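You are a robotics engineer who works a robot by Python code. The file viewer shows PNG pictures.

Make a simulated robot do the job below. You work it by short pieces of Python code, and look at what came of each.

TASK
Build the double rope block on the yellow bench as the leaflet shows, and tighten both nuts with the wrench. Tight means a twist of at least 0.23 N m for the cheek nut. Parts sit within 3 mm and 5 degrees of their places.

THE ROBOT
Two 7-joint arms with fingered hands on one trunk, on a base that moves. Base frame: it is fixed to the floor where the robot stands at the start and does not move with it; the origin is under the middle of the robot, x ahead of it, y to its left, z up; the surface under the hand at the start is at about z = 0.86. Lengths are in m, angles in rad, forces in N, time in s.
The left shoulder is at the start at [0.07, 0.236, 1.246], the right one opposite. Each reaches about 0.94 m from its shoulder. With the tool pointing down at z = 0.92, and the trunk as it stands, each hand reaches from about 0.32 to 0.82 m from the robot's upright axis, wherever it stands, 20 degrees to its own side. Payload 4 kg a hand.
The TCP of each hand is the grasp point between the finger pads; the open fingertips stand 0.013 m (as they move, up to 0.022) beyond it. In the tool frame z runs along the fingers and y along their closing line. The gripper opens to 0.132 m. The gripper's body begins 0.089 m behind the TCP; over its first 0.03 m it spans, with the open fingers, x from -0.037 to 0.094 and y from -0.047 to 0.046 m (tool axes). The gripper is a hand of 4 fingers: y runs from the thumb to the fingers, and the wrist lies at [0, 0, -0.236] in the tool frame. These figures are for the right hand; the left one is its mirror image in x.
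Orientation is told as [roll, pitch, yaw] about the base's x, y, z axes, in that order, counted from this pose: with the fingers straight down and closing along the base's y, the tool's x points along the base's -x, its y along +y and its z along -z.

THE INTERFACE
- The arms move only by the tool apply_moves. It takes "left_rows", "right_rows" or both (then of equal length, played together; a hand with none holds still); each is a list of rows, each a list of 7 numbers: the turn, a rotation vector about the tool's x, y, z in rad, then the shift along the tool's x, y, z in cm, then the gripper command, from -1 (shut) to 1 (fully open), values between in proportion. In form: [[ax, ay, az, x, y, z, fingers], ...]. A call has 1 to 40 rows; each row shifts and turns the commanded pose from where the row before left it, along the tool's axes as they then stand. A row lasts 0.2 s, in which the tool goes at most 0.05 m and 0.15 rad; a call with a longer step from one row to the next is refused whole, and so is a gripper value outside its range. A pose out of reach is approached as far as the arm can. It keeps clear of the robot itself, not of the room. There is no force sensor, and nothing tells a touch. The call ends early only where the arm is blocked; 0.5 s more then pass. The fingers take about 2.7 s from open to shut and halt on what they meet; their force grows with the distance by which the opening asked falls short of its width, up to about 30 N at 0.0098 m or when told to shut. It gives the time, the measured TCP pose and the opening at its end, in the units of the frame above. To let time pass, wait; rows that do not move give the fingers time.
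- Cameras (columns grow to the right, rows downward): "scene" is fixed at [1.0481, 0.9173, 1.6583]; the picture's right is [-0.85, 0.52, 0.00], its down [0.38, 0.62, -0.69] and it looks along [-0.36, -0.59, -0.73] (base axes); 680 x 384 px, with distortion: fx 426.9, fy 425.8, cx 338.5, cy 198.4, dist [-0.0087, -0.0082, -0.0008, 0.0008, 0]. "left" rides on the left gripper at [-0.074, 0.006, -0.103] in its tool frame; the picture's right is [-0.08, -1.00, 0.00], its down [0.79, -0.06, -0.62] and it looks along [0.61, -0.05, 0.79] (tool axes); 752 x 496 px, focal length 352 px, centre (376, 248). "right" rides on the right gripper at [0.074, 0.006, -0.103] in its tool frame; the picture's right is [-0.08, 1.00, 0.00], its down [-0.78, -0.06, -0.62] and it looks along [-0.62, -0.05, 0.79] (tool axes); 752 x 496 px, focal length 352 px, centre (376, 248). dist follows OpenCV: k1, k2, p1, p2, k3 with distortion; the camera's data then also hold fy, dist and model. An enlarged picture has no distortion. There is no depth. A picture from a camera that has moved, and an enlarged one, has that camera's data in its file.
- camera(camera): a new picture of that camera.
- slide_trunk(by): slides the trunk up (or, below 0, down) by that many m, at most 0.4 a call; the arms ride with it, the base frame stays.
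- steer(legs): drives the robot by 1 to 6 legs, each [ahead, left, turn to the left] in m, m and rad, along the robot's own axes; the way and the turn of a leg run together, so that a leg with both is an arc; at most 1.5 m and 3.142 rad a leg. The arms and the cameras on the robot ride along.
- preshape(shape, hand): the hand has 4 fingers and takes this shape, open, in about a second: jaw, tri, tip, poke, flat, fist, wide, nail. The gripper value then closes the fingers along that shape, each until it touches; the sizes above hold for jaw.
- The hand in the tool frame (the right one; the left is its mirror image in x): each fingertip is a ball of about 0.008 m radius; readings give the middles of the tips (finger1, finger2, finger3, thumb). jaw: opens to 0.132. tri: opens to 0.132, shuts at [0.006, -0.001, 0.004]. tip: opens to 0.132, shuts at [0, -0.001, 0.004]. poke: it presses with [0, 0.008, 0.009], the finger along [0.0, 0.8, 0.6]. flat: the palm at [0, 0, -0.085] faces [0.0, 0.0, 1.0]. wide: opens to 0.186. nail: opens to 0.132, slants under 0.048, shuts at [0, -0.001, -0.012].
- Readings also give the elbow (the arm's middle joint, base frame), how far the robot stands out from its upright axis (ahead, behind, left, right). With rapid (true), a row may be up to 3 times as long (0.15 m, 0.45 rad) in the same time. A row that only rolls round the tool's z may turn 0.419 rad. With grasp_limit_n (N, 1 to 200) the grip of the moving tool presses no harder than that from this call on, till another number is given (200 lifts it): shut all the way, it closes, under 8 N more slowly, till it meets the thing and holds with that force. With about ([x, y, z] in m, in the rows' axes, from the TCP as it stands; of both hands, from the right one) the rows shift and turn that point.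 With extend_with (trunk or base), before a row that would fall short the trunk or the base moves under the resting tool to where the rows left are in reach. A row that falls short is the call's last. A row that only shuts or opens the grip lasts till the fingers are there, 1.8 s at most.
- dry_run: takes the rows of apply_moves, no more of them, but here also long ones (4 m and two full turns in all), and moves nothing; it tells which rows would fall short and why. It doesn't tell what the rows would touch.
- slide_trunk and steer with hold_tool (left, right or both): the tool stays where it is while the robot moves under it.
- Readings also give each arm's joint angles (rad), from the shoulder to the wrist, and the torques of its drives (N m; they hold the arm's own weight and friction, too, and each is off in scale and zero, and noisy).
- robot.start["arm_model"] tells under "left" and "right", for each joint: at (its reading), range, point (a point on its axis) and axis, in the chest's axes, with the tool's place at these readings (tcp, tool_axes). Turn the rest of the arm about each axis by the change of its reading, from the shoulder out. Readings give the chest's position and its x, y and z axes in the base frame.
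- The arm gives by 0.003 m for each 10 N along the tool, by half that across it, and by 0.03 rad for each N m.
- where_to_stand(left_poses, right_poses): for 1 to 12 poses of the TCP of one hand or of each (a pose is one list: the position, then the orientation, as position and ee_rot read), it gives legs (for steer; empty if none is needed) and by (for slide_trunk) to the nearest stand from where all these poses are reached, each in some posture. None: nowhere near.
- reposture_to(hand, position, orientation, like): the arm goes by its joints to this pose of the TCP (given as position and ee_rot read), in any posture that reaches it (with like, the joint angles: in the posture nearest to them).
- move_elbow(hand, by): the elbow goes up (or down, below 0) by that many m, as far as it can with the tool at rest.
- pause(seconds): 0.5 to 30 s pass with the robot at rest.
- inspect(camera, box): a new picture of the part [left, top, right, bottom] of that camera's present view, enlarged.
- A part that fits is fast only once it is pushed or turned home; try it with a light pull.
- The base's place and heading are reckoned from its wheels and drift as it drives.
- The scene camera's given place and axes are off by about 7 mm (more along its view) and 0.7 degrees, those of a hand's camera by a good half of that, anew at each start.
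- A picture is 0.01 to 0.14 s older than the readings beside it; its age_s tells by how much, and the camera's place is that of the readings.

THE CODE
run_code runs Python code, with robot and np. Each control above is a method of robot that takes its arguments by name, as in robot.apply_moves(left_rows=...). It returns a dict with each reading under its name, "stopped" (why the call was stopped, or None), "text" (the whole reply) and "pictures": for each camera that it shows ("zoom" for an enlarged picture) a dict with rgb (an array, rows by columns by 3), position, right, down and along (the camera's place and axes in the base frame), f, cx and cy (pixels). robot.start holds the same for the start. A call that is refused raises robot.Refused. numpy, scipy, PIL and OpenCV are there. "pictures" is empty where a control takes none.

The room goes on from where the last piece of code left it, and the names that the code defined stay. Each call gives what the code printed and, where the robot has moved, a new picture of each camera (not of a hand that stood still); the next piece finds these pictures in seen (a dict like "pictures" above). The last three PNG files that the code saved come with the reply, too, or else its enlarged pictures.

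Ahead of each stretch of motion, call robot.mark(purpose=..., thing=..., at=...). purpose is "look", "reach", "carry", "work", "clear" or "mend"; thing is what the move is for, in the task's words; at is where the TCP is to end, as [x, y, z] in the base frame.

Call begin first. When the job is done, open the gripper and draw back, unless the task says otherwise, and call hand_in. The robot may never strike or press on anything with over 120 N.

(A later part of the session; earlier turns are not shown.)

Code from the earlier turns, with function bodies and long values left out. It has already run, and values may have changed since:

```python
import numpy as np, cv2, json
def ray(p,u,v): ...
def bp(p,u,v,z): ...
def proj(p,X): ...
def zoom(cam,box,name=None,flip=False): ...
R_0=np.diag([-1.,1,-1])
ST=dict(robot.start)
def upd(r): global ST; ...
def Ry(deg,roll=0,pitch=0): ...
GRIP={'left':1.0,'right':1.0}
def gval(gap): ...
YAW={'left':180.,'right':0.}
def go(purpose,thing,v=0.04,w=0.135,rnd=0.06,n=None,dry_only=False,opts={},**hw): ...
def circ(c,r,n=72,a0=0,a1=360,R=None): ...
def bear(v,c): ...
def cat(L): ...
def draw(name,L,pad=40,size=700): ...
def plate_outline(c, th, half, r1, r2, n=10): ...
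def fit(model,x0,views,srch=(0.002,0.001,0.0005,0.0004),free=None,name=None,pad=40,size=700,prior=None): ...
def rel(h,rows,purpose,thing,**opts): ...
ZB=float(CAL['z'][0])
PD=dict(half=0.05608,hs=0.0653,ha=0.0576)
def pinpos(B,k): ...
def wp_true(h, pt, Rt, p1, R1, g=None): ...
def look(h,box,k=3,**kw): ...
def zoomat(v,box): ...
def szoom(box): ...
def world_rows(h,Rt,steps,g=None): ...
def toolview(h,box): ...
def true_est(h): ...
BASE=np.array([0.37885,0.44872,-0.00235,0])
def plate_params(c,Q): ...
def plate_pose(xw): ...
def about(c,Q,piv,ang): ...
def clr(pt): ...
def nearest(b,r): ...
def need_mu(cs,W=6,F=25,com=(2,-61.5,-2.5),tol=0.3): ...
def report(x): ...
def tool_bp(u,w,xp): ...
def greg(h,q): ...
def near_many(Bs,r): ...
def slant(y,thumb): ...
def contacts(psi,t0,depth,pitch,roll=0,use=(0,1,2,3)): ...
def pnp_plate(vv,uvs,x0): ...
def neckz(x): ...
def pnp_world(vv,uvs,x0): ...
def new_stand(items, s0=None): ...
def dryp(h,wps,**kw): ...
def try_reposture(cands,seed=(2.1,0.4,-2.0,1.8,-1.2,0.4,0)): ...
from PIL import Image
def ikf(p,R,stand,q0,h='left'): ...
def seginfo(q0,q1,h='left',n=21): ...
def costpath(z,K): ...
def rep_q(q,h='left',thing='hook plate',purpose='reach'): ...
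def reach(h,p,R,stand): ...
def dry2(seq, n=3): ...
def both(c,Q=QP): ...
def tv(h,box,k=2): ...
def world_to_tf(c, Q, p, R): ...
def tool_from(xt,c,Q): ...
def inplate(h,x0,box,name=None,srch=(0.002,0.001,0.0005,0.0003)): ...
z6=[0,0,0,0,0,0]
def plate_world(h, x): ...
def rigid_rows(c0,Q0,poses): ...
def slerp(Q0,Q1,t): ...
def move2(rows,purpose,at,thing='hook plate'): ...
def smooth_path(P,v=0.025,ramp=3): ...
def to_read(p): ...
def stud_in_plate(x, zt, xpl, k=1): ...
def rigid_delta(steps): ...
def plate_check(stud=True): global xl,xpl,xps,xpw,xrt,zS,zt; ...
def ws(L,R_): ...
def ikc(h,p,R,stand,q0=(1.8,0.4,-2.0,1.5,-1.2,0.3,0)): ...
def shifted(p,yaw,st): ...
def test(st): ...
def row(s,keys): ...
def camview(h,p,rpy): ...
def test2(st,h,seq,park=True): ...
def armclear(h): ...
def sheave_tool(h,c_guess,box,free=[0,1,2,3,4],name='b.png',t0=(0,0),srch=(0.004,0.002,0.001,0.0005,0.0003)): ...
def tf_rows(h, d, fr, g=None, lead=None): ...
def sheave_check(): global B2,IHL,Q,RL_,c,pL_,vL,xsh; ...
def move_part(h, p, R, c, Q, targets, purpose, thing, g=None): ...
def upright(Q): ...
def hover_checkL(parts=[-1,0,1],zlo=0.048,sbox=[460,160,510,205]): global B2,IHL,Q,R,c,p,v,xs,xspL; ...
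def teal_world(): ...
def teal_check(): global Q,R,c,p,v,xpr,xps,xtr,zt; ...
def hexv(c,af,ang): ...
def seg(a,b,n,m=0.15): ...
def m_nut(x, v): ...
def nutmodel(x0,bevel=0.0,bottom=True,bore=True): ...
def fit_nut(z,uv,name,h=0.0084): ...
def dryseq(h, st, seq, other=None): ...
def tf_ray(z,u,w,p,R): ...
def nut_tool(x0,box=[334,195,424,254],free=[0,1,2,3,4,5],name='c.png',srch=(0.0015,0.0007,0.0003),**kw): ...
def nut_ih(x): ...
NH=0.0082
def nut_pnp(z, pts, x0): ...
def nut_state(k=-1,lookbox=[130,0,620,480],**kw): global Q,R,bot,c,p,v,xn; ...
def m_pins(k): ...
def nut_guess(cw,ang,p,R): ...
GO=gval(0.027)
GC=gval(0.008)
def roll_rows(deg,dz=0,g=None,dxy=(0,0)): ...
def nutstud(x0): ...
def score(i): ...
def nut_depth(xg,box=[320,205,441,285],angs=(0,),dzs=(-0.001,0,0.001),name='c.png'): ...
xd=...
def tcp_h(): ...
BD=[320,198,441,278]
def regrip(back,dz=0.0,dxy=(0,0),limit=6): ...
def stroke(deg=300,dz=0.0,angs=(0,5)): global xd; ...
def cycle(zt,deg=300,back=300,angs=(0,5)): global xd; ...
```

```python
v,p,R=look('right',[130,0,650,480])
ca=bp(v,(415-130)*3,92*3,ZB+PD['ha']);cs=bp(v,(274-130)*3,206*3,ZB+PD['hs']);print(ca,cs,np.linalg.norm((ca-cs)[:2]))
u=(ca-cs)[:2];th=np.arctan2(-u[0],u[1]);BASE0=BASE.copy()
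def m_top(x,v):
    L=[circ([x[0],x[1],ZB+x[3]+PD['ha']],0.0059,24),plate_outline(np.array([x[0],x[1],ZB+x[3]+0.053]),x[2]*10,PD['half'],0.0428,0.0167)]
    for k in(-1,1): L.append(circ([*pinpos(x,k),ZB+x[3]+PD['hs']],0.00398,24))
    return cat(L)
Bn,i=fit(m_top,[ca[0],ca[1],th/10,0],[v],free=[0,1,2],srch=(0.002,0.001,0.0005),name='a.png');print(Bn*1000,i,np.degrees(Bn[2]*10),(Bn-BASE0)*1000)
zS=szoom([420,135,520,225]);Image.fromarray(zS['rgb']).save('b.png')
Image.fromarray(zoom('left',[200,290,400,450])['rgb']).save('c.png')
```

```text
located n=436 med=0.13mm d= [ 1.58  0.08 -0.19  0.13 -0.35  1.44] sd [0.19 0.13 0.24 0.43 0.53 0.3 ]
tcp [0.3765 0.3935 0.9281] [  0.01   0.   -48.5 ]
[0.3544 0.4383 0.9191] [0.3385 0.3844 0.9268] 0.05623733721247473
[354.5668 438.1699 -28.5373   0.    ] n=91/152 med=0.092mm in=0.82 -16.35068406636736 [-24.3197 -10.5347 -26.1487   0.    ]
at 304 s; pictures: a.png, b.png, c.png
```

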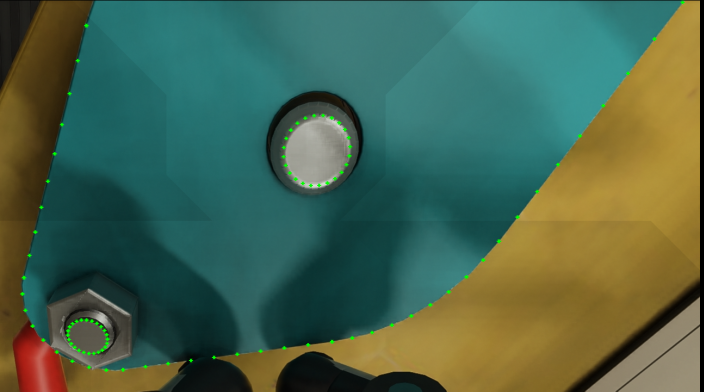

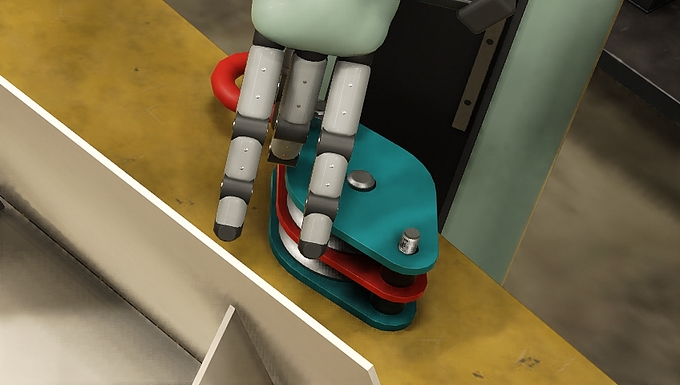

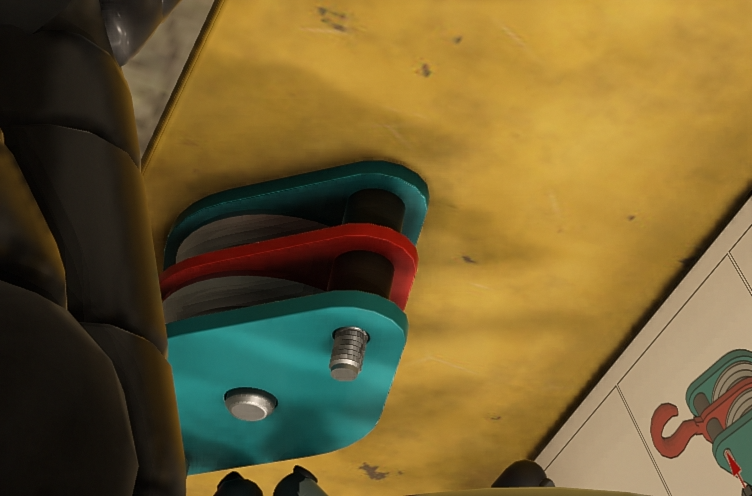

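```python
sN=pinpos(Bn,-1);out=[]
for a in range(0,60,10):
    x0=np.array([*sN,ZB+0.0629,-0.00236,np.radians(a)/10]);x,i=fit(nutstud(x0),x0,[v],free=[0,1,4],srch=(0.001,0.0005,0.0003));out.append((score(i),x,i))
_,xw_,i=max(out,key=lambda a:a[0]);print(xw_*1000,np.degrees(xw_[4]*10),i);draw('b.png',[(v,nutstud(xw_)(xw_,v)[0])],40,700)
aN=np.degrees(xw_[4]*10);cands=[aN-90+60*k for k in range(10)];yw=max(a for a in cands if a<312);print(yw)
R1=Ry(yw);t1=np.r_[xw_[:2],ZB+0.083]
wr=wp_true('right',p,R,t1,R1,gval(0.028));w0=wp_true('right',p,R,np.r_[p[:2],ZB+0.085],R,gval(0.02))
r=go('mend','nut',v=0.015,rnd=0.008,right=[w0,wr])
xd=nut_depth([0,0,-0.020,-0.00236,np.radians(30)/10],box=[320,170,441,250],dzs=(-0.001,0,0.001))
```

```text
[338.7945 384.2505 924.3771  -2.36    51.6261] 29.579564013131147 n=85/93 med=0.060mm in=0.93
299.5795640131312
6 rows: every row is in reach
left [0.3211 0.7456 0.9804] [ -0.06  -0.06 113.16] gap 0.0385 q [2.047, 1.189, -2.243, 2.272, -1.29, -0.016, -0.576] elb [0.0788, 0.8684, 1.3759]
right [0.3359 0.3856 0.9446] [ -0.11  -0.06 -60.39] gap 0.0264 q [2.037, -0.19, -2.136, 2.349, -0.791, -0.072, -2.424] elb [0.5183, 0.3078, 1.4566]
t 305.4 stopped None chest [0.1164, 0.2819, 1.3223] base [0.1145, 0.2772, 0.437]
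axis [-0.3  -0.16] top z -19.63 nut top over stud top -2.64 ang 29.5 n=79/88 med=0.030mm in=1.00 -> gap to cheek 1.46
at 305 s; pictures: scene, right, b.png, c.png
```

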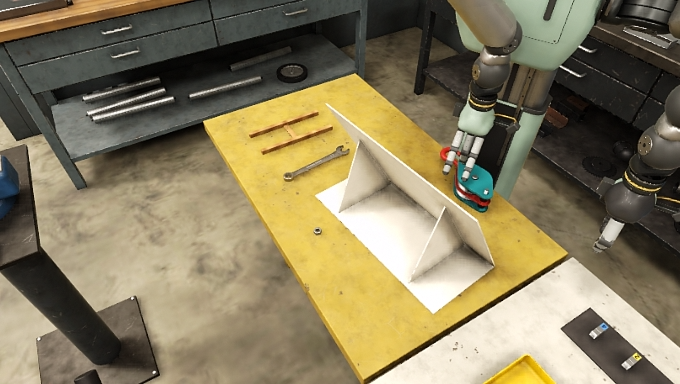

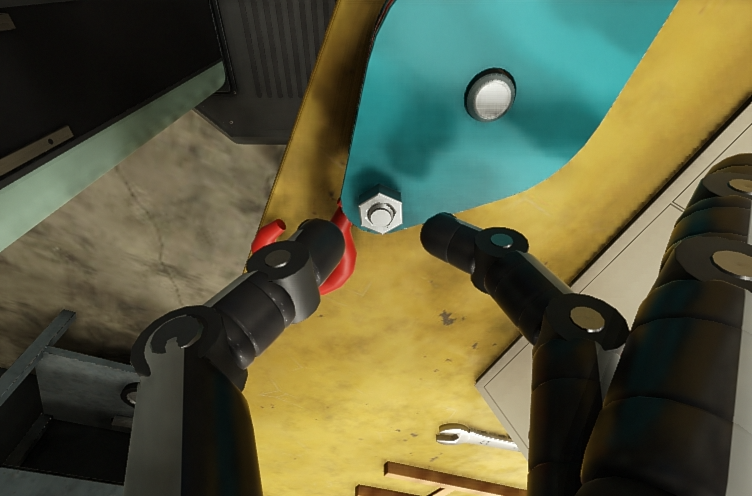

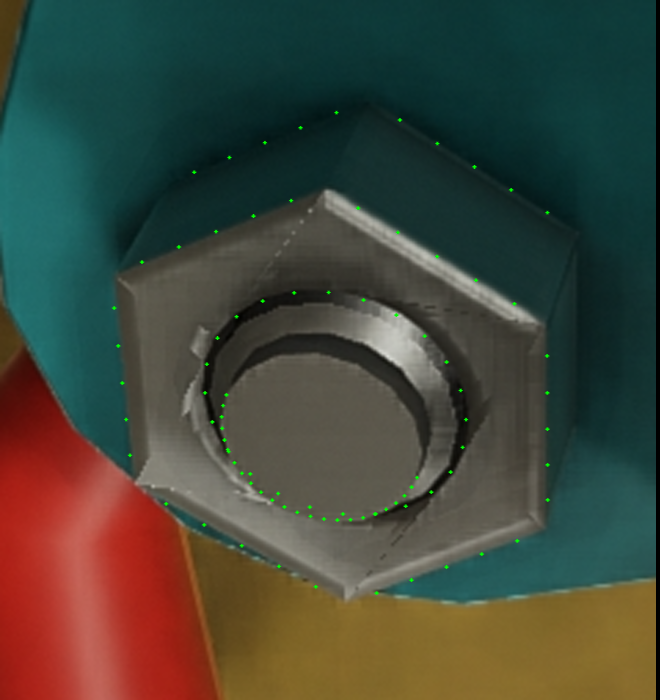

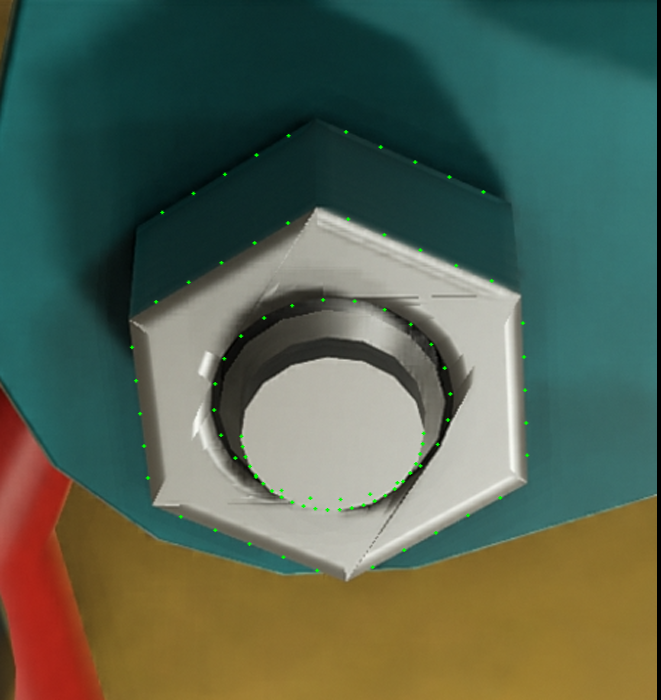

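```python
r=rel('right',tf_rows('right',[xd[0],xd[1],-0.0163],[2,2,1],GO)+[z6+[GC]],'mend','nut',grasp_limit_n=7)
xd=nut_depth([0,0,-0.0033,-0.0025,np.radians(30)/10],box=BD,dzs=(0,0.0007),name='a.png');print(tcp_h())
p,R=true_est('right');d=np.r_[pinpos(BASE0,-1)-xw_[:2],0]
if np.abs(xd[:2]).max()<0.0015 and ST['right_finger_gap']>0.011:
    w=np.array([1,2,3,3,3,2,1])/15
    r=rel('right',world_rows('right',R,[d*f for f in w]),'mend','block')
    xd=nut_depth(xd,box=BD,dzs=(0,),angs=(0,-8,8))
    v,p,R=look('right',[130,0,650,480]);zS=szoom([420,135,520,225]);Image.fromarray(zS['rgb']).save('b.png')
```

```text
left [0.3211 0.7456 0.9803] [ -0.06  -0.06 113.16] gap 0.0385 q [2.047, 1.189, -2.243, 2.272, -1.29, -0.016, -0.576] elb [0.0788, 0.8684, 1.3759]
right [0.3345 0.3854 0.9283] [ -0.17  -0.17 -60.33] gap 0.0146 q [1.946, -0.18, -2.142, 2.321, -0.852, -0.117, -2.45] elb [0.5288, 0.3051, 1.4308]
t 307.6 stopped None chest [0.1164, 0.2819, 1.3222] base [0.1145, 0.2772, 0.437]
[[0.0224, 0.0948, -0.0063], [0.0001, 0.0138, 0.0056], [-0.0232, 0.0959, -0.0065], [0.0005, -0.015, 0.0028]]
axis [0.29 0.48] top z -3.37 nut top over stud top -2.62 ang 29.6 n=72/88 med=0.026mm in=1.00 -> gap to cheek 1.48
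0.06605114088842363
left [0.3206 0.7454 0.9805] [ -0.06  -0.06 113.16] gap 0.0385 q [2.047, 1.189, -2.243, 2.272, -1.29, -0.016, -0.578] elb [0.0788, 0.8684, 1.3759]
right [0.372  0.3919 0.929 ] [ -0.34   0.   -60.16] gap 0.013 q [1.958, -0.093, -2.189, 2.271, -0.827, -0.072, -2.59] elb [0.5483, 0.2812, 1.4347]
t 309.3 stopped None chest [0.1166, 0.2822, 1.3221] base [0.1145, 0.2772, 0.437]
[[0.0224, 0.0793, 0.0036], [0.0001, 0.0113, 0.0038], [-0.0232, 0.0773, 0.004], [0.0005, -0.0169, 0.0044]]
axis [ 3.02 -0.04] top z -7.15 nut top over stud top -5.01 ang 31.5 n=36/88 med=0.031mm in=1.00 -> gap to cheek -0.91
located n=818 med=0.14mm d= [0.47 0.04 0.21 0.01 0.86 2.27] sd [0.09 0.07 0.11 0.19 0.2  0.19]
tcp [0.3752 0.3914 0.9282] [ -0.38  -0.11 -60.22]
at 309 s; pictures: scene, right, a.png, c.png, b.png
```

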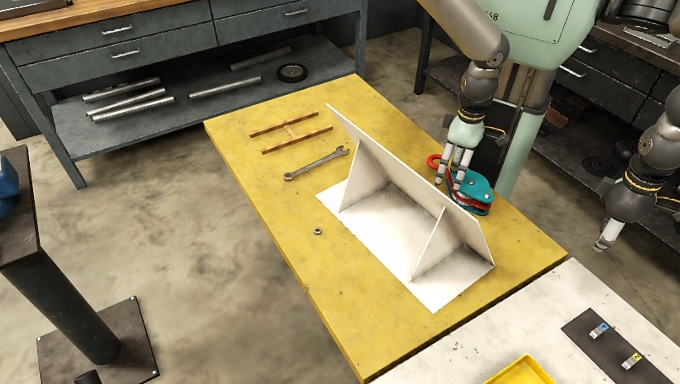

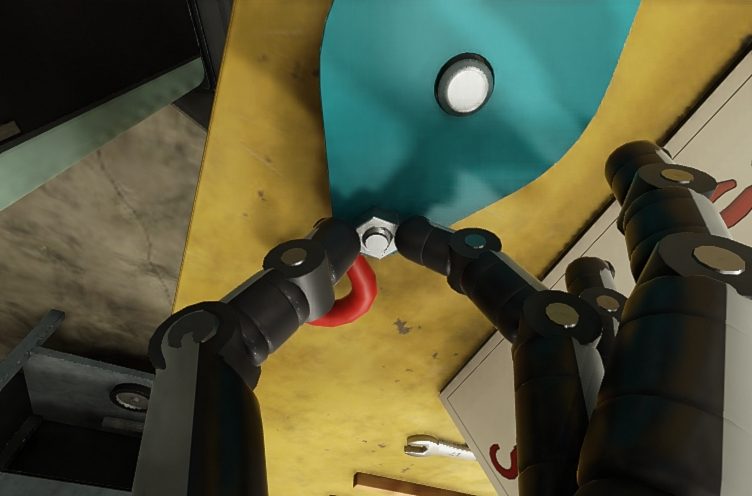

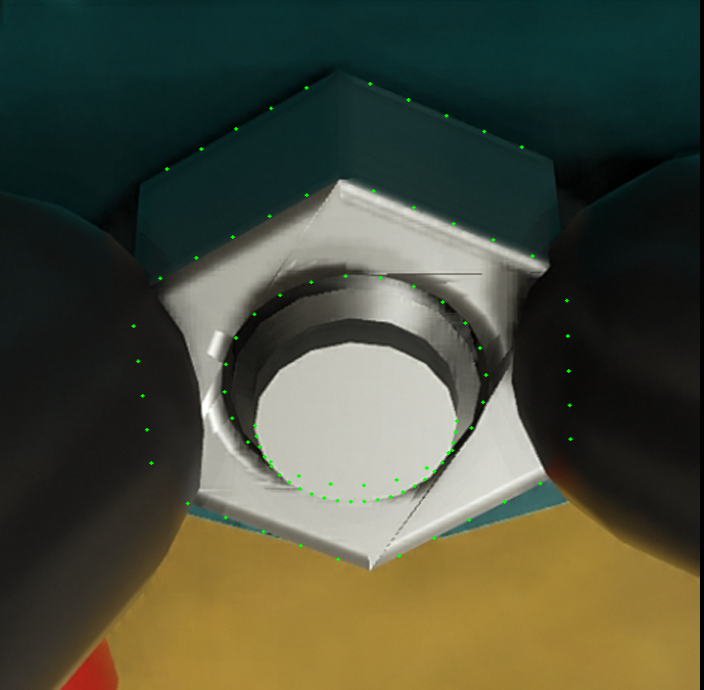

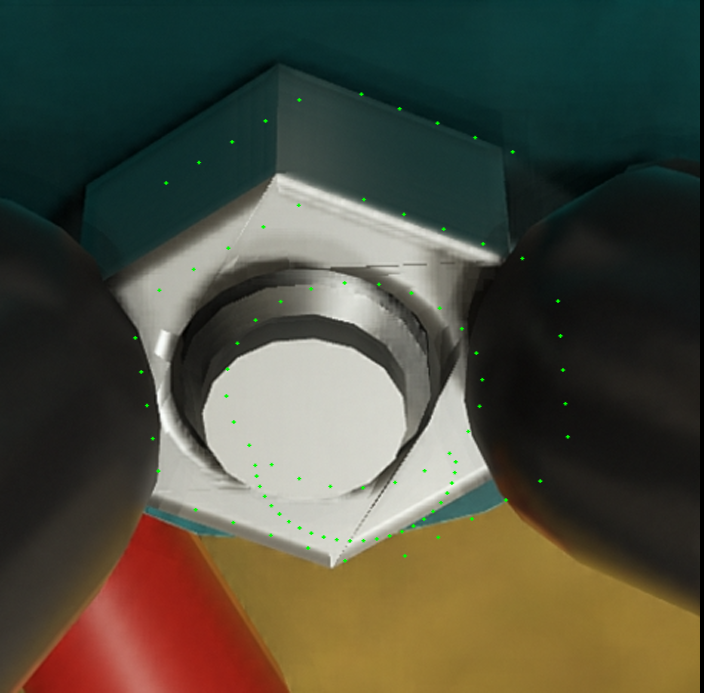

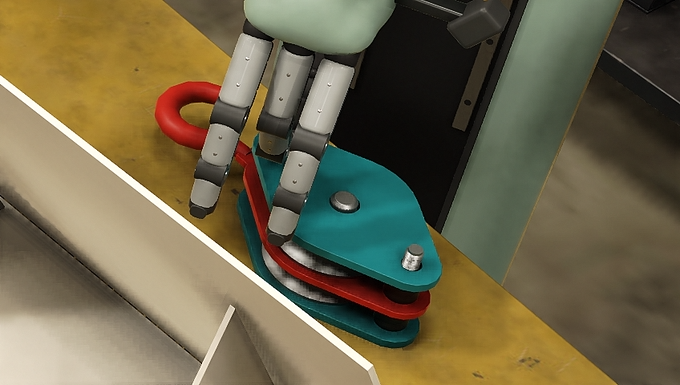

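```python
def find_block(x0,views,name='b.png',srch=(0.003,0.0015,0.0007)):
    x,i=fit(m_top,x0,views,free=[0,1,2],srch=srch,name=name);print('block',np.round(x[:2]*1000,1),round(float(np.degrees(x[2]*10)),1),i);return x
ca=bp(v,(465-130)*3,90*3,ZB+PD['ha']);u=ca[:2]-p[:2];Bn=find_block([ca[0],ca[1],np.arctan2(-u[0],u[1])/10,0],[v]);BASE=Bn.copy()
xd=nut_depth([0.0003,-0.0014,-0.0035,-0.0026,np.radians(29)/10],box=BD,dzs=(0,),angs=(0,))
print(tcp_h(),YAW)
```

```text
block [375.9 446.5] -2.4 n=87/152 med=0.095mm in=0.83
axis [ 0.14 -1.81] top z -4.06 nut top over stud top -2.67 ang 31.6 n=71/88 med=0.034mm in=1.00 -> gap to cheek 1.43
0.06669533881610762 {'left': np.float64(113.27375609736376), 'right': np.float64(299.83943151126357)}
at 309 s; pictures: b.png, c.png
```

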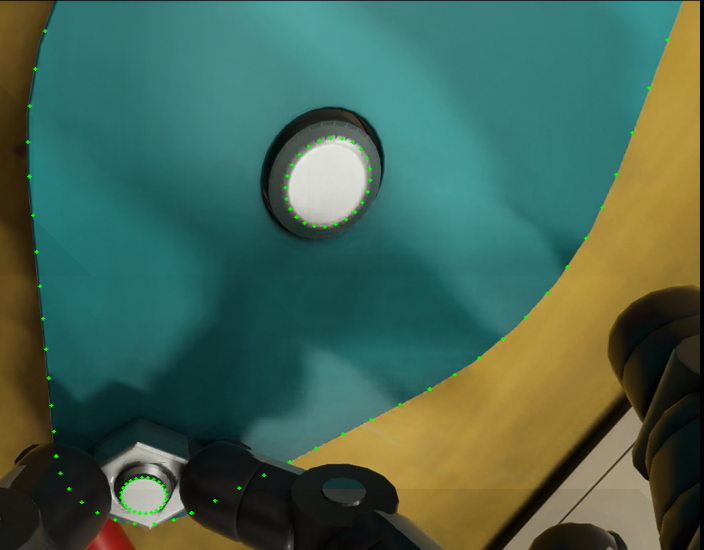

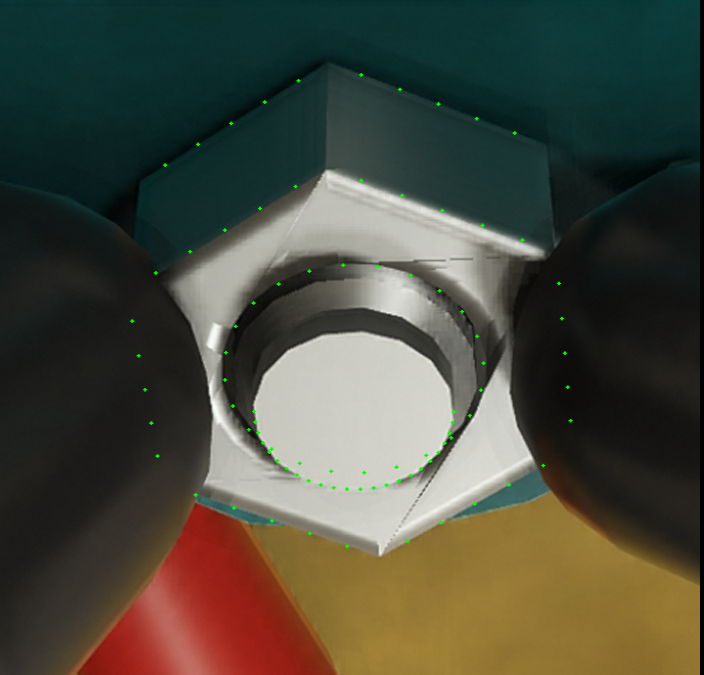

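```python
d=R_0@np.array([0.0001,-0.0013,-0.0006])*100
r=rel('right',[[0,0,0.1,*d,GC]]+roll_rows(240-5.7),'work','nut')
xd=nut_depth([0,-0.0004,-0.0044,-0.00367,np.radians(32)/10],box=BD,dzs=(0,0.0007),angs=(0,6));print(tcp_h(),ST['right_joint torques'])
Image.fromarray(szoom([432,155,480,195])['rgb']).save('b.png')
```

```text
left [0.3209 0.7454 0.9806] [ -0.06  -0.06 113.16] gap 0.0385 q [2.046, 1.19, -2.243, 2.271, -1.288, -0.017, -0.579] elb [0.0788, 0.8684, 1.3759]
right [0.3711 0.3924 0.9284] [ 0.23  0.23 59.7 ] gap 0.0137 q [1.679, 0.061, -1.965, 2.255, -1.196, -0.155, 1.536] elb [0.5875, 0.2472, 1.3522]
t 312.3 stopped None chest [0.1173, 0.2811, 1.3225] base [0.1144, 0.2772, 0.437]
[[0.0222, 0.0849, 0.0002], [0.0003, 0.0159, 0.0049], [-0.0232, 0.0853, 0.0001], [0.0008, -0.0137, 0.0026]]
axis [1.35 0.49] top z -7.71 nut top over stud top -5.25 ang 37.2 n=51/88 med=0.047mm in=1.00 -> gap to cheek -1.15
0.06775340172056174 [15.09, -0.99, 7.47, 4.61, 0.01, -0.92, -0.12]
at 312 s; pictures: scene, right, c.png, b.png
```

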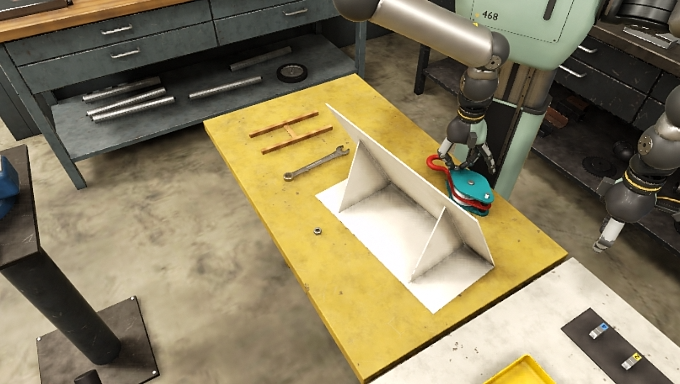

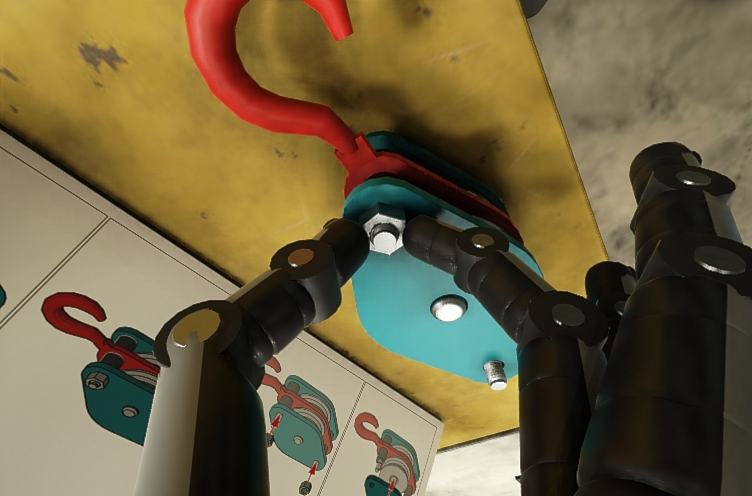

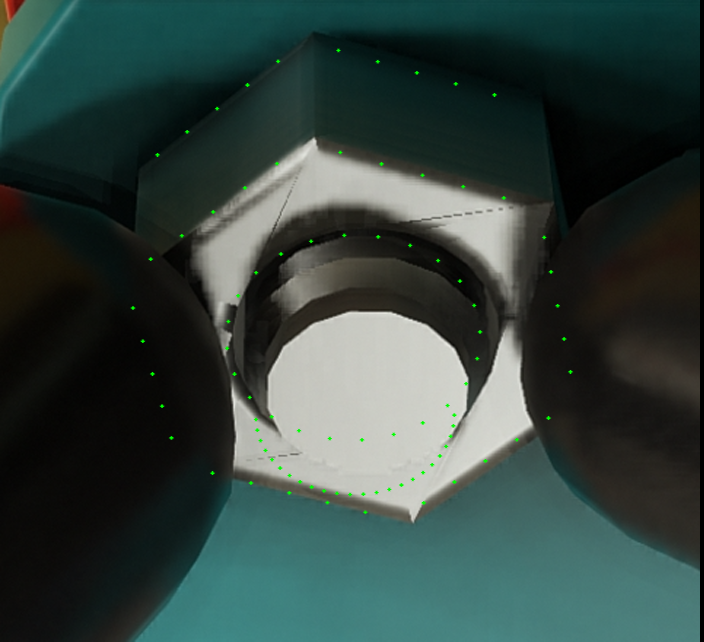

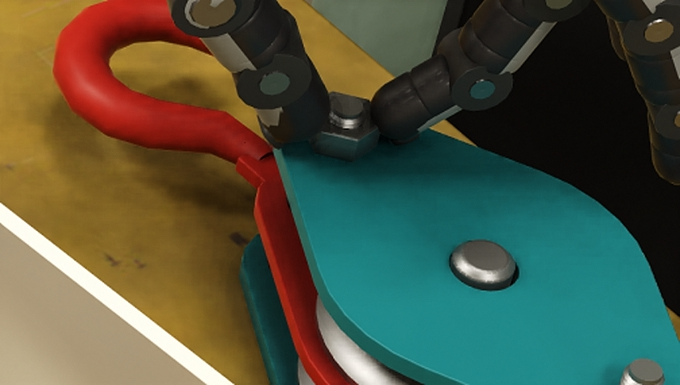

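```python
def nutstud(x0):
    base=nutmodel([x0[0],x0[1],x0[2],0,0,x0[4],0.0171,0.0078,0.00525],bore=False);out=x0[3]<-0.001
    def m(x,v):
        P,T=base([x[0],x[1],x[2],0,0,x[4],0.0171,0.0078,0.00525],v);b=bear(v,[x[0],x[1],0])
        L=[(P,T),circ([x[0],x[1],x[2]-x[3]],0.00398,24,*((0,360) if out else (b+90,b+270))),circ([x[0],x[1],x[2]],0.00525,16,*((b-80,b+80) if out else (0,360)))]
        return cat(L)
    return m
def nut_depth(xg,box=None,angs=(0,),dzs=(0,),dys=(-0.0013,0,0.0013),dxs=(0,),name='c.png'):
    z=toolview('right',box or BD);out=[]
    for a in angs:
        for dz in dzs:
            for dy in dys:
              for dx in dxs:
                x0=np.array(xg,float)+[dx,dy,dz,0,np.radians(a)/10]
                x,i=fit(nutstud(x0),x0,[z],srch=(0.001,0.0005,0.00025,0.00015),prior=[.003,.003,.002,.0008,.02]);out.append((score(i),x,i))
    _,x,i=max(out,key=lambda a:a[0]);draw(name,[(z,nutstud(x)(x,z)[0])],90,700)
    print('axis',np.round(x[:2]*1000,2),'top z',round(x[2]*1000,2),'nut top over stud top',round(x[3]*1000,2),'ang',round(float(np.degrees(x[4]*10)),1),i,'-> gap to cheek',round((x[3]+PD['hs']-NH-0.053)*1000,2));return x
xd=nut_depth([0,0,-0.0046,-0.00367,np.radians(36)/10],dzs=(0,-0.001),dxs=(0,-0.001));print(tcp_h())
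```

```text
axis [1.07 1.  ] top z -7.93 nut top over stud top -4.16 ang 37.5 n=67/80 med=0.034mm in=1.00 -> gap to cheek -0.06
0.06906895381688181
at 312 s; pictures: c.png
```

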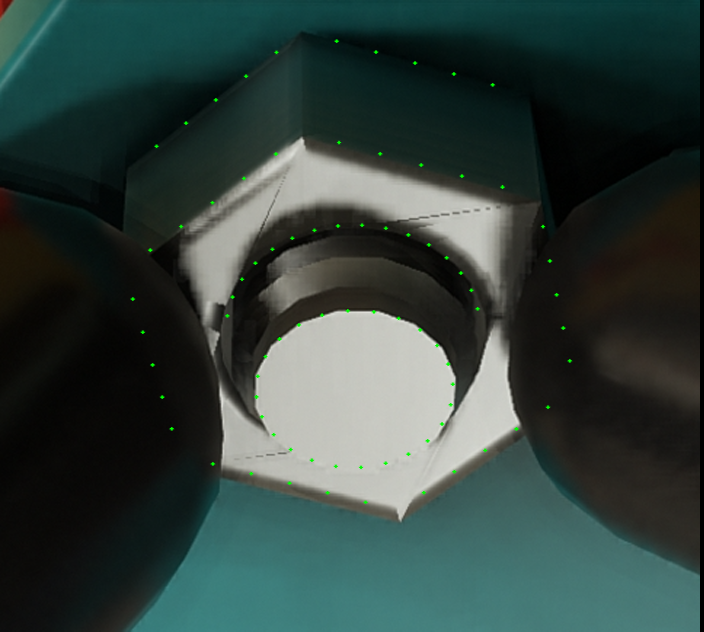

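```python
def nut_depth(xg,box=None,angs=(0,),dys=(-0.0013,0,0.0013),dxs=(0,),name='c.png',dzs=None,zs=None):
    z=toolview('right',box or BD);out=[];zs=ZB+PD['hs']-(ST['right_position'][2]-0.0006) if zs is None else zs
    def wrap(x0):
        m=nutstud([x0[0],x0[1],x0[2]+x0[3],x0[3],x0[4]]);return lambda x,v:m([x[0],x[1],x[2]+x[3],x[3],x[4]],v)
    for a in angs:
        for dy in dys:
            for dx in dxs:
                x0=np.array([xg[0]+dx,xg[1]+dy,zs,xg[3],xg[4]+np.radians(a)/10])
                x,i=fit(wrap(x0),x0,[z],free=[0,1,3,4],srch=(0.001,0.0005,0.00025,0.00015),prior=[.003,.003,.0008,.02]);out.append((score(i),x,i))
    _,x,i=max(out,key=lambda a:a[0]);draw(name,[(z,wrap(x)(x,z)[0])],90,700);x=x.copy();x[2]+=x[3]
    print('axis',np.round(x[:2]*1000,2),'top z',round(x[2]*1000,2),'nut top over stud top',round(x[3]*1000,2),'ang',round(float(np.degrees(x[4]*10)),1),i,'-> gap to cheek',round((x[3]+PD['hs']-NH-0.053)*1000,2),'world ang',round((YAW['right']+np.degrees(x[4]*10))%60,1));return x
xd=nut_depth([0,0,-0.0046,-0.00367,np.radians(36)/10],dxs=(0,-0.001),name='a.png')
d=R_0@np.array([xd[0]*0.6,xd[1]*0.6,0])*100
r=rel('right',[[0,0,0.1,*d,GC]]+roll_rows(57-5.7),'work','nut')
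xd=nut_depth([0,0,0,xd[3]-0.0002,xd[4]],angs=(-5,5,15,25,35,45),dys=(-0.0007,0.0007));print(ST['right_joint torques'])
```

```text
axis [-0.89  1.11] top z -4.67 nut top over stud top -3.64 ang 38.1 n=63/80 med=0.035mm in=1.00 -> gap to cheek 0.46 world ang 37.9
left [0.3206 0.744  0.98  ] [ -0.06  -0.06 113.16] gap 0.0385 q [2.049, 1.192, -2.243, 2.274, -1.29, -0.016, -0.578] elb [0.0773, 0.865, 1.3751]
right [0.3755 0.3932 0.9293] [-0.23  0.06  2.69] gap 0.0138 q [1.677, 0.063, -1.955, 2.251, -1.21, -0.15, 2.529] elb [0.5922, 0.2474, 1.3465]
t 313.5 stopped None chest [0.1182, 0.2812, 1.3222] base [0.1146, 0.2772, 0.437]
[[0.023, 0.0859, -0.0012], [-0.0001, 0.0118, 0.0036], [-0.0226, 0.0854, -0.0012], [-0.001, -0.0155, 0.0026]]
axis [ 0.1  -1.01] top z -4.74 nut top over stud top -2.81 ang 68.4 n=37/85 med=0.031mm in=1.00 -> gap to cheek 1.29 world ang 11.1
[11.84, -2.51, 8.54, 6.27, 1.85, -0.09, -0.25]
at 313 s; pictures: scene, right, a.png, c.png
```

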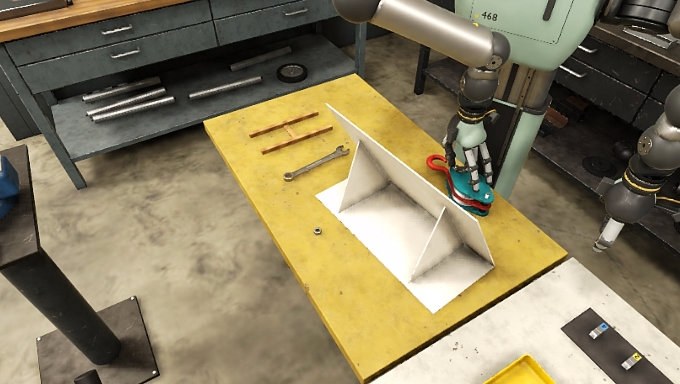

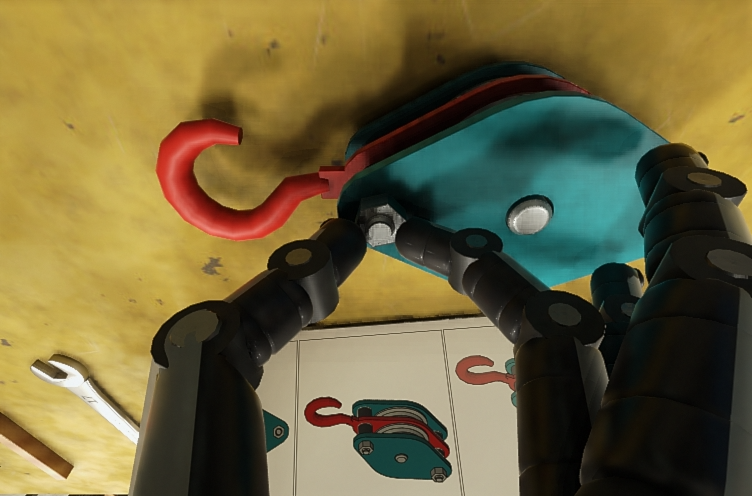

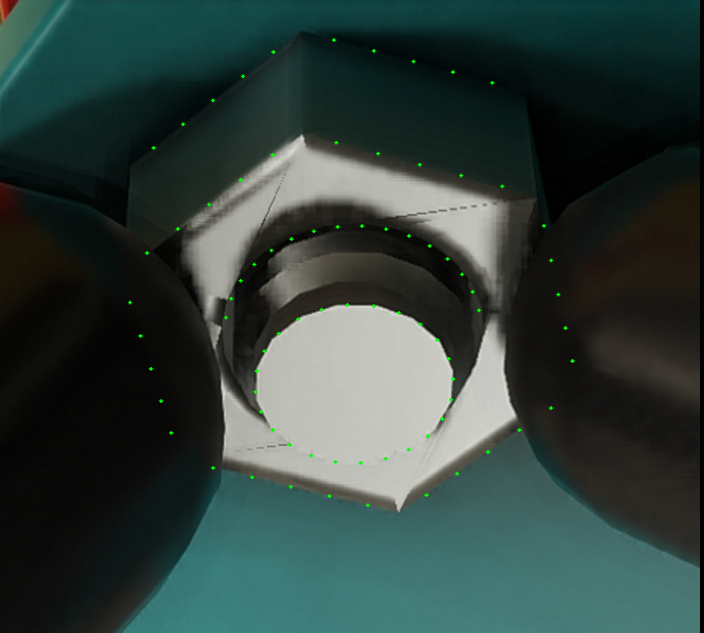

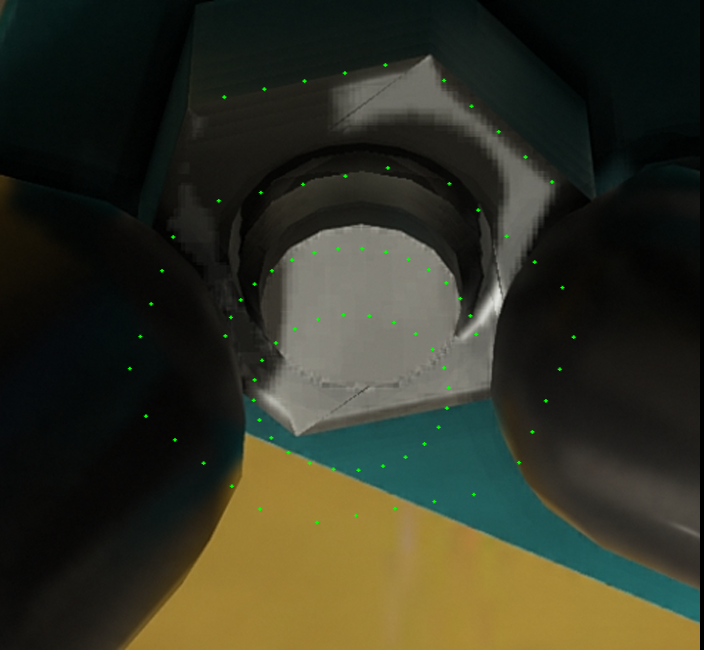

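```python
r=rel('right',[[0,0,0,0,0,-0.2,GO],z6+[GO],[0,0,0,0,0,-0.8,GO],[0,0,0,0,0,-0.8,GO]],'clear','nut')
v,p,R=look('right',[130,0,650,480])
vl,pl_,Rl_=look('left',[200,150,560,460])
Bn=find_block(BASE,[v]);BASE=Bn.copy();sN=pinpos(Bn,-1)
zR=zoomat(v,[335,175,425,235]);uv=proj(dict(vl,f=352.5,cx=375.5,cy=247.5),np.array([[*sN,ZB+0.058]]))[0];print(uv)
zL=zoomat(vl,[int(uv[0])-40,int(uv[1])-30,int(uv[0])+40,int(uv[1])+23]);zS=szoom([444,162,468,180])
Image.fromarray(zR['rgb']).save('a.png');Image.fromarray(zL['rgb']).save('b.png');Image.fromarray(zS['rgb']).save('c.png')
```

```text
left [0.3202 0.7453 0.9798] [ -0.06  -0.06 113.16] gap 0.0385 q [2.049, 1.19, -2.243, 2.274, -1.292, -0.016, -0.576] elb [0.0772, 0.8678, 1.3755]
right [0.3711 0.3928 0.9467] [-0.17  0.23  2.75] gap 0.0258 q [1.707, 0.072, -1.916, 2.283, -1.225, -0.11, 2.552] elb [0.5874, 0.2424, 1.3583]
t 314.7 stopped None chest [0.118, 0.2807, 1.3219] base [0.1144, 0.2773, 0.437]
[[0.023, 0.0979, -0.0089], [-0.0005, 0.0195, 0.0053], [-0.0233, 0.0976, -0.0064], [-0.0004, -0.0221, 0.0037]]
located n=98 med=0.12mm d= [ 1.42  0.12 -1.68 -0.52  0.19  2.65] sd [0.29 0.34 0.26 0.93 1.32 0.98]
tcp [0.3747 0.3911 0.9455] [0.01 0.08 2.82]
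located n=501 med=0.16mm d= [ 0.35  0.17 -0.98 -0.21 -0.14  1.98] sd [0.17 0.11 0.22 0.39 0.56 0.28]
tcp [0.3248 0.7439 0.9809] [ -0.08  -0.15 113.15]
block [376.1 446.6] -2.4 n=107/152 med=0.167mm in=0.58
[263.0668 445.1663]
at 315 s; pictures: scene, right, a.png, b.png, c.png
```

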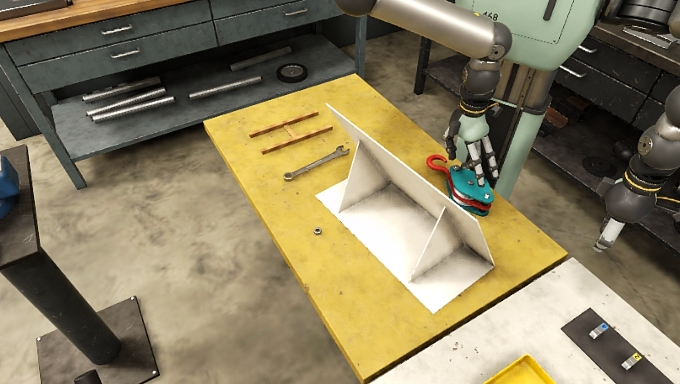

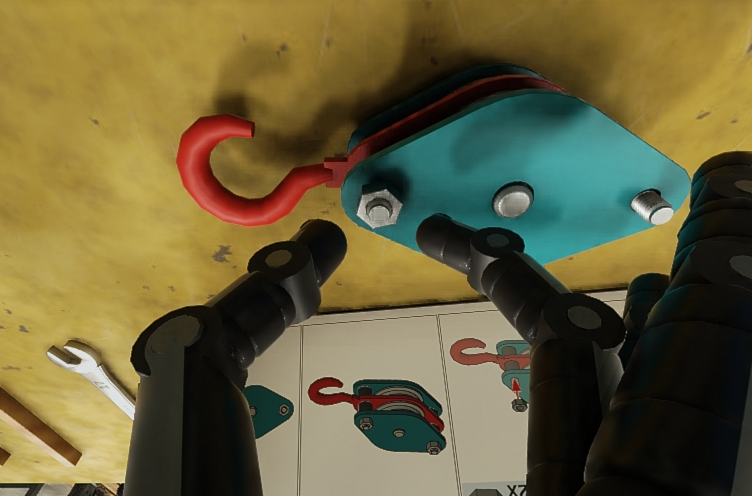

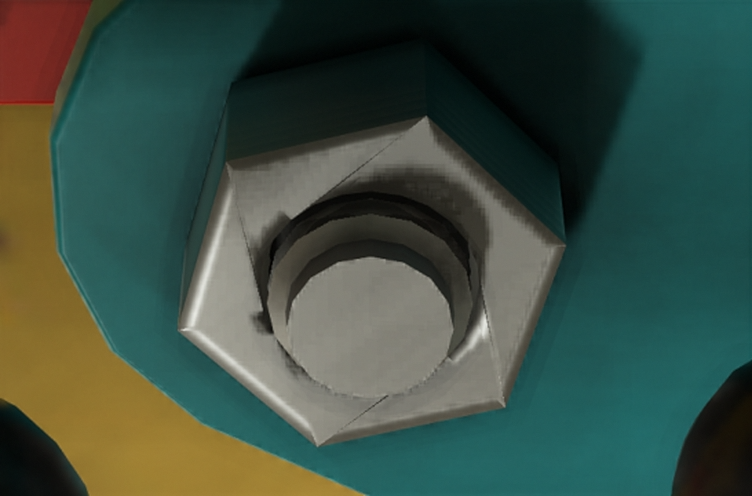

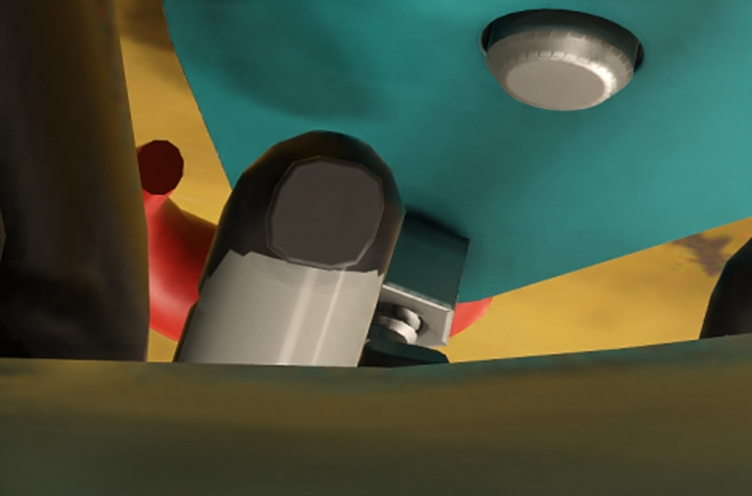

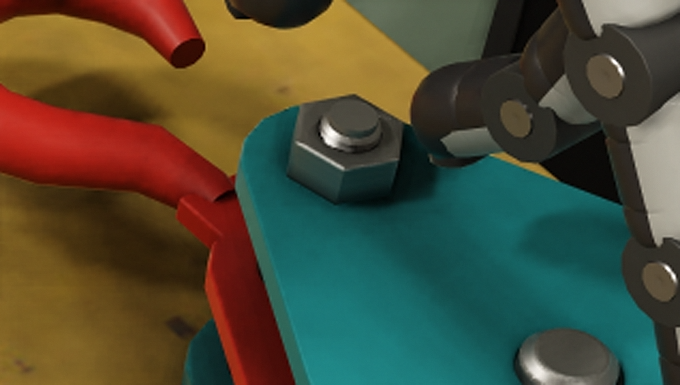

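```python
def nut_world(views,k,dep,name='c.png',a0=None):
    sN=pinpos(BASE,k);out=[]
    def wrap(x0):
        m=nutstud([x0[0],x0[1],x0[2]+x0[3],x0[3],x0[4]]);return lambda x,v:m([x[0],x[1],x[2]+x[3],x[3],x[4]],v)
    for a in (range(0,60,10) if a0 is None else a0):
        x0=np.array([*sN,ZB+PD['hs'],dep,np.radians(a)/10]);x,i=fit(wrap(x0),x0,views,free=[0,1,3,4],srch=(0.001,0.0005,0.00025),prior=[.003,.003,.0008,.02]);out.append((score(i),x,i))
    _,x,i=max(out,key=lambda a:a[0]);draw(name,[(u,wrap(x)(x,u)[0]) for u in views],50,500)
    print('nut',np.round(x[:2]*1000,1),'top over stud top',round(x[3]*1000,2),'ang',round(float(np.degrees(x[4]*10))%60,1),i);return x
xw_=nut_world([zR,zS],-1,-0.0037);aN=np.degrees(xw_[4]*10)
yw=max(a for a in [aN-90+60*k for k in range(10)] if a<303);print(yw)
r=rel('right',[[0,0,-0.1,0,0,-0.4,GO]]+roll_rows(-(yw-YAW['right'])+5.7),'reach','nut')
r=upd(robot.preshape(shape='nail',hand='right'));GRIP['right']=1.0
r=rel('right',[z6+[gval(0.028)]],'reach','nut')
xd=nut_depth([0,0,0,-0.0037,np.radians(30)/10],box=[320,165,441,245],dxs=(0,-0.001,0.001))
zt=toolview('right',[180,190,580,454]);Image.fromarray(zt['rgb']).save('a.png')
```

```text
nut [374.  390.3] top over stud top -4.01 ang 12.5 n=151/165 med=0.055mm in=0.95
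282.5376815744758
left [0.3204 0.7453 0.9796] [ -0.06  -0.06 113.16] gap 0.0385 q [2.046, 1.189, -2.243, 2.272, -1.286, -0.019, -0.578] elb [0.0794, 0.8661, 1.3777]
right [0.3719 0.3921 0.9498] [  0.06  -0.17 -77.58] gap 0.026 q [1.993, -0.07, -2.135, 2.302, -0.86, -0.04, -2.262] elb [0.5467, 0.2774, 1.4503]
t 317.9 stopped None chest [0.1166, 0.2823, 1.3236] base [0.1145, 0.2772, 0.437]
[[0.0234, 0.101, -0.0106], [-0.0001, 0.0208, 0.0053], [-0.0234, 0.0971, -0.0089], [-0.0003, -0.023, 0.0047]]
left [0.3203 0.7453 0.9796] [ -0.06  -0.06 113.16] gap 0.0385 q [2.046, 1.189, -2.243, 2.272, -1.288, -0.019, -0.578] elb [0.0794, 0.8661, 1.3777]
right [0.3719 0.3919 0.9499] [  0.    -0.11 -77.81] gap 0.0269 q [1.993, -0.068, -2.135, 2.304, -0.86, -0.04, -2.257] elb [0.5473, 0.2762, 1.4513]
t 321.5 stopped None chest [0.1166, 0.2822, 1.3236] base [0.1145, 0.2772, 0.437]
[[0.022, 0.0995, -0.0087], [0.0002, 0.0211, -0.0115], [-0.0235, 0.097, -0.0069], [-0.0008, -0.0226, -0.0115]]
axis [ 0.86 -1.1 ] top z -26.26 nut top over stud top -3.74 ang 30.5 n=74/80 med=0.027mm in=1.00 -> gap to cheek 0.36 world ang 12.7
at 321 s; pictures: scene, right, c.png, a.png
```

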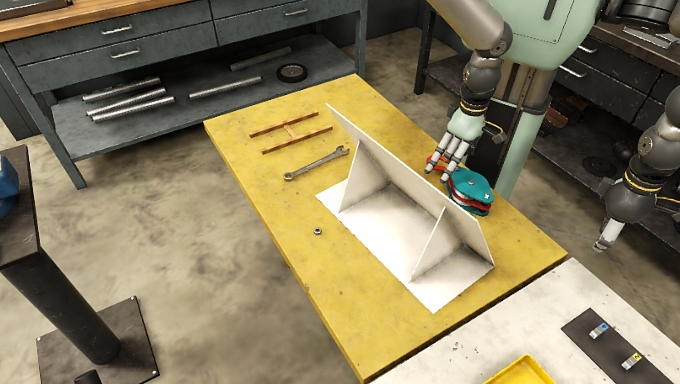

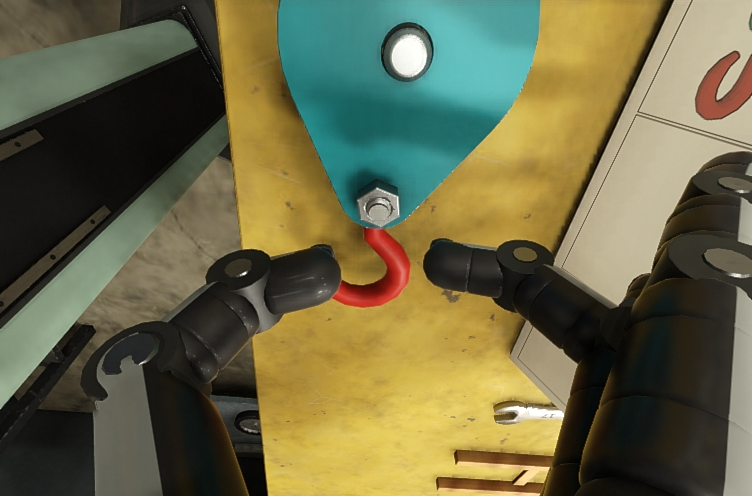

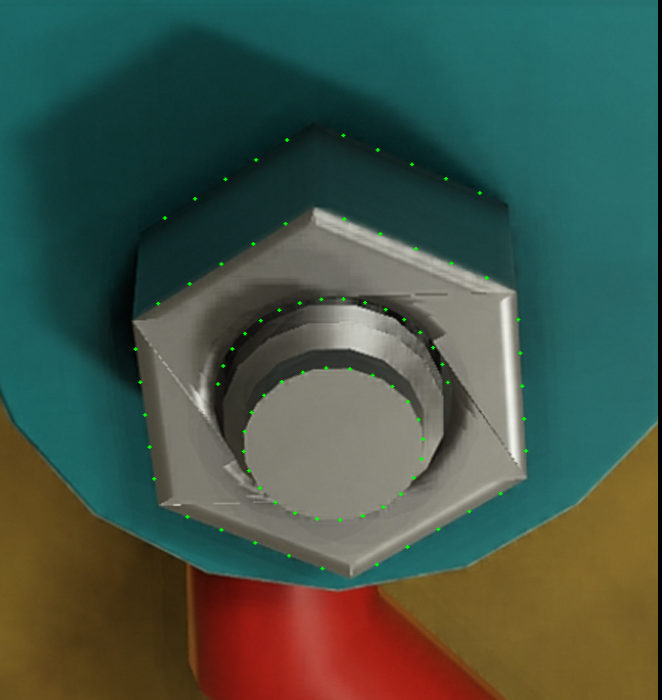

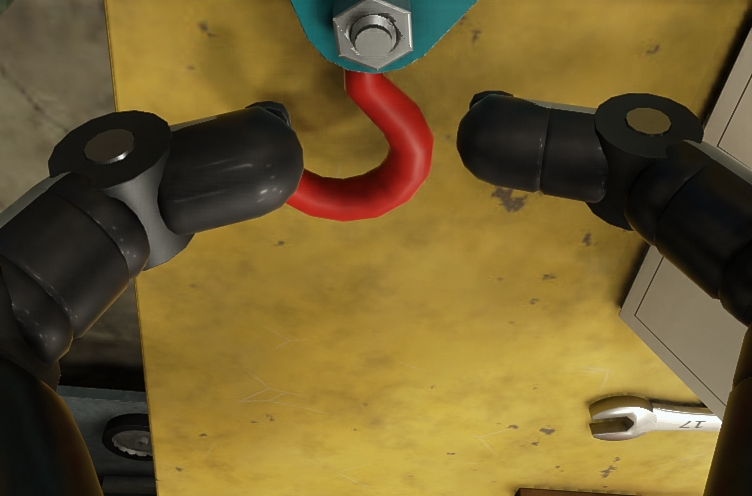

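```python
for hw in (0.009,0.011):
    o=[]
    for uv in [(110,146),(108,111),(648,120),(645,93)]:
        O,d=ray(zt,*uv);t=(-hw-O[0])/d[0];o.append(np.round((O+t*d)[1:]*1000,1).tolist())
    print(hw,o)
```

```text
0.009 [[-43.3, 18.3], [-46.6, 8.9], [41.9, 20.0], [43.6, 13.3]]
0.011 [[-41.9, 20.7], [-45.1, 11.5], [40.7, 22.4], [42.4, 15.8]]
at 321 s; pictures: none, as the robot has not moved
```

```python
r=rel('right',tf_rows('right',[xd[0],xd[1]+0.0006,-0.0366],[3,3,2,1],GRIP['right'])+[z6+[GC]],'work','nut',grasp_limit_n=5)
BN=[320,222,441,302]
xd=nut_depth([0,-0.0006,0,-0.00374,np.radians(30)/10],box=BN,dys=(0,),name='a.png')
if np.abs(xd[:2]).max()<0.0016:
    r=rel('right',roll_rows(70),'work','nut')
    xd=nut_depth([0,-0.0006,0,-0.004,np.radians(30)/10],box=BN,angs=(3,15,27,39,51),dys=(-0.0007,0.0007));print(ST['right_joint torques'])
```

```text
left [0.3206 0.7454 0.9795] [ -0.06  -0.06 113.16] gap 0.0385 q [2.047, 1.19, -2.243, 2.272, -1.29, -0.017, -0.576] elb [0.0766, 0.8678, 1.3743]
right [0.3727 0.3929 0.9142] [ -0.11  -0.11 -77.81] gap 0.0122 q [1.918, -0.112, -2.215, 2.251, -0.827, -0.113, -2.288] elb [0.5493, 0.2882, 1.4253]
t 324.1 stopped None chest [0.1176, 0.2823, 1.3228] base [0.1145, 0.2772, 0.437]
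[[0.0231, 0.095, -0.0062], [-0.0005, 0.0124, -0.011], [-0.023, 0.094, -0.005], [-0.0001, -0.0167, -0.0128]]
axis [ 0.84 -1.36] top z 9.37 nut top over stud top -3.81 ang 30.2 n=67/80 med=0.042mm in=1.00 -> gap to cheek 0.29 world ang 12.4
left [0.3203 0.7439 0.9808] [ -0.06  -0.06 113.16] gap 0.0385 q [2.053, 1.192, -2.241, 2.276, -1.295, -0.012, -0.576] elb [0.0778, 0.8666, 1.3745]
right [0.3736 0.3911 0.9139] [   0.11    0.   -147.31] gap 0.0124 q [1.833, -0.044, -2.135, 2.251, -0.96, -0.133, -1.098] elb [0.5681, 0.2752, 1.3962]
t 325.2 stopped None chest [0.1171, 0.2808, 1.3198] base [0.1145, 0.2772, 0.437]
[[0.0237, 0.0878, -0.0006], [-0.0003, 0.0127, -0.0114], [-0.0228, 0.0881, -0.0005], [-0.0001, -0.0167, -0.0128]]
axis [ 0.8  -1.06] top z 9.71 nut top over stud top -3.77 ang 28.4 n=65/80 med=0.053mm in=1.00 -> gap to cheek 0.33 world ang 1.1
[13.08, -1.05, 8.13, 5.0, 0.94, -0.19, -0.11]
at 325 s; pictures: scene, right, a.png, c.png
```

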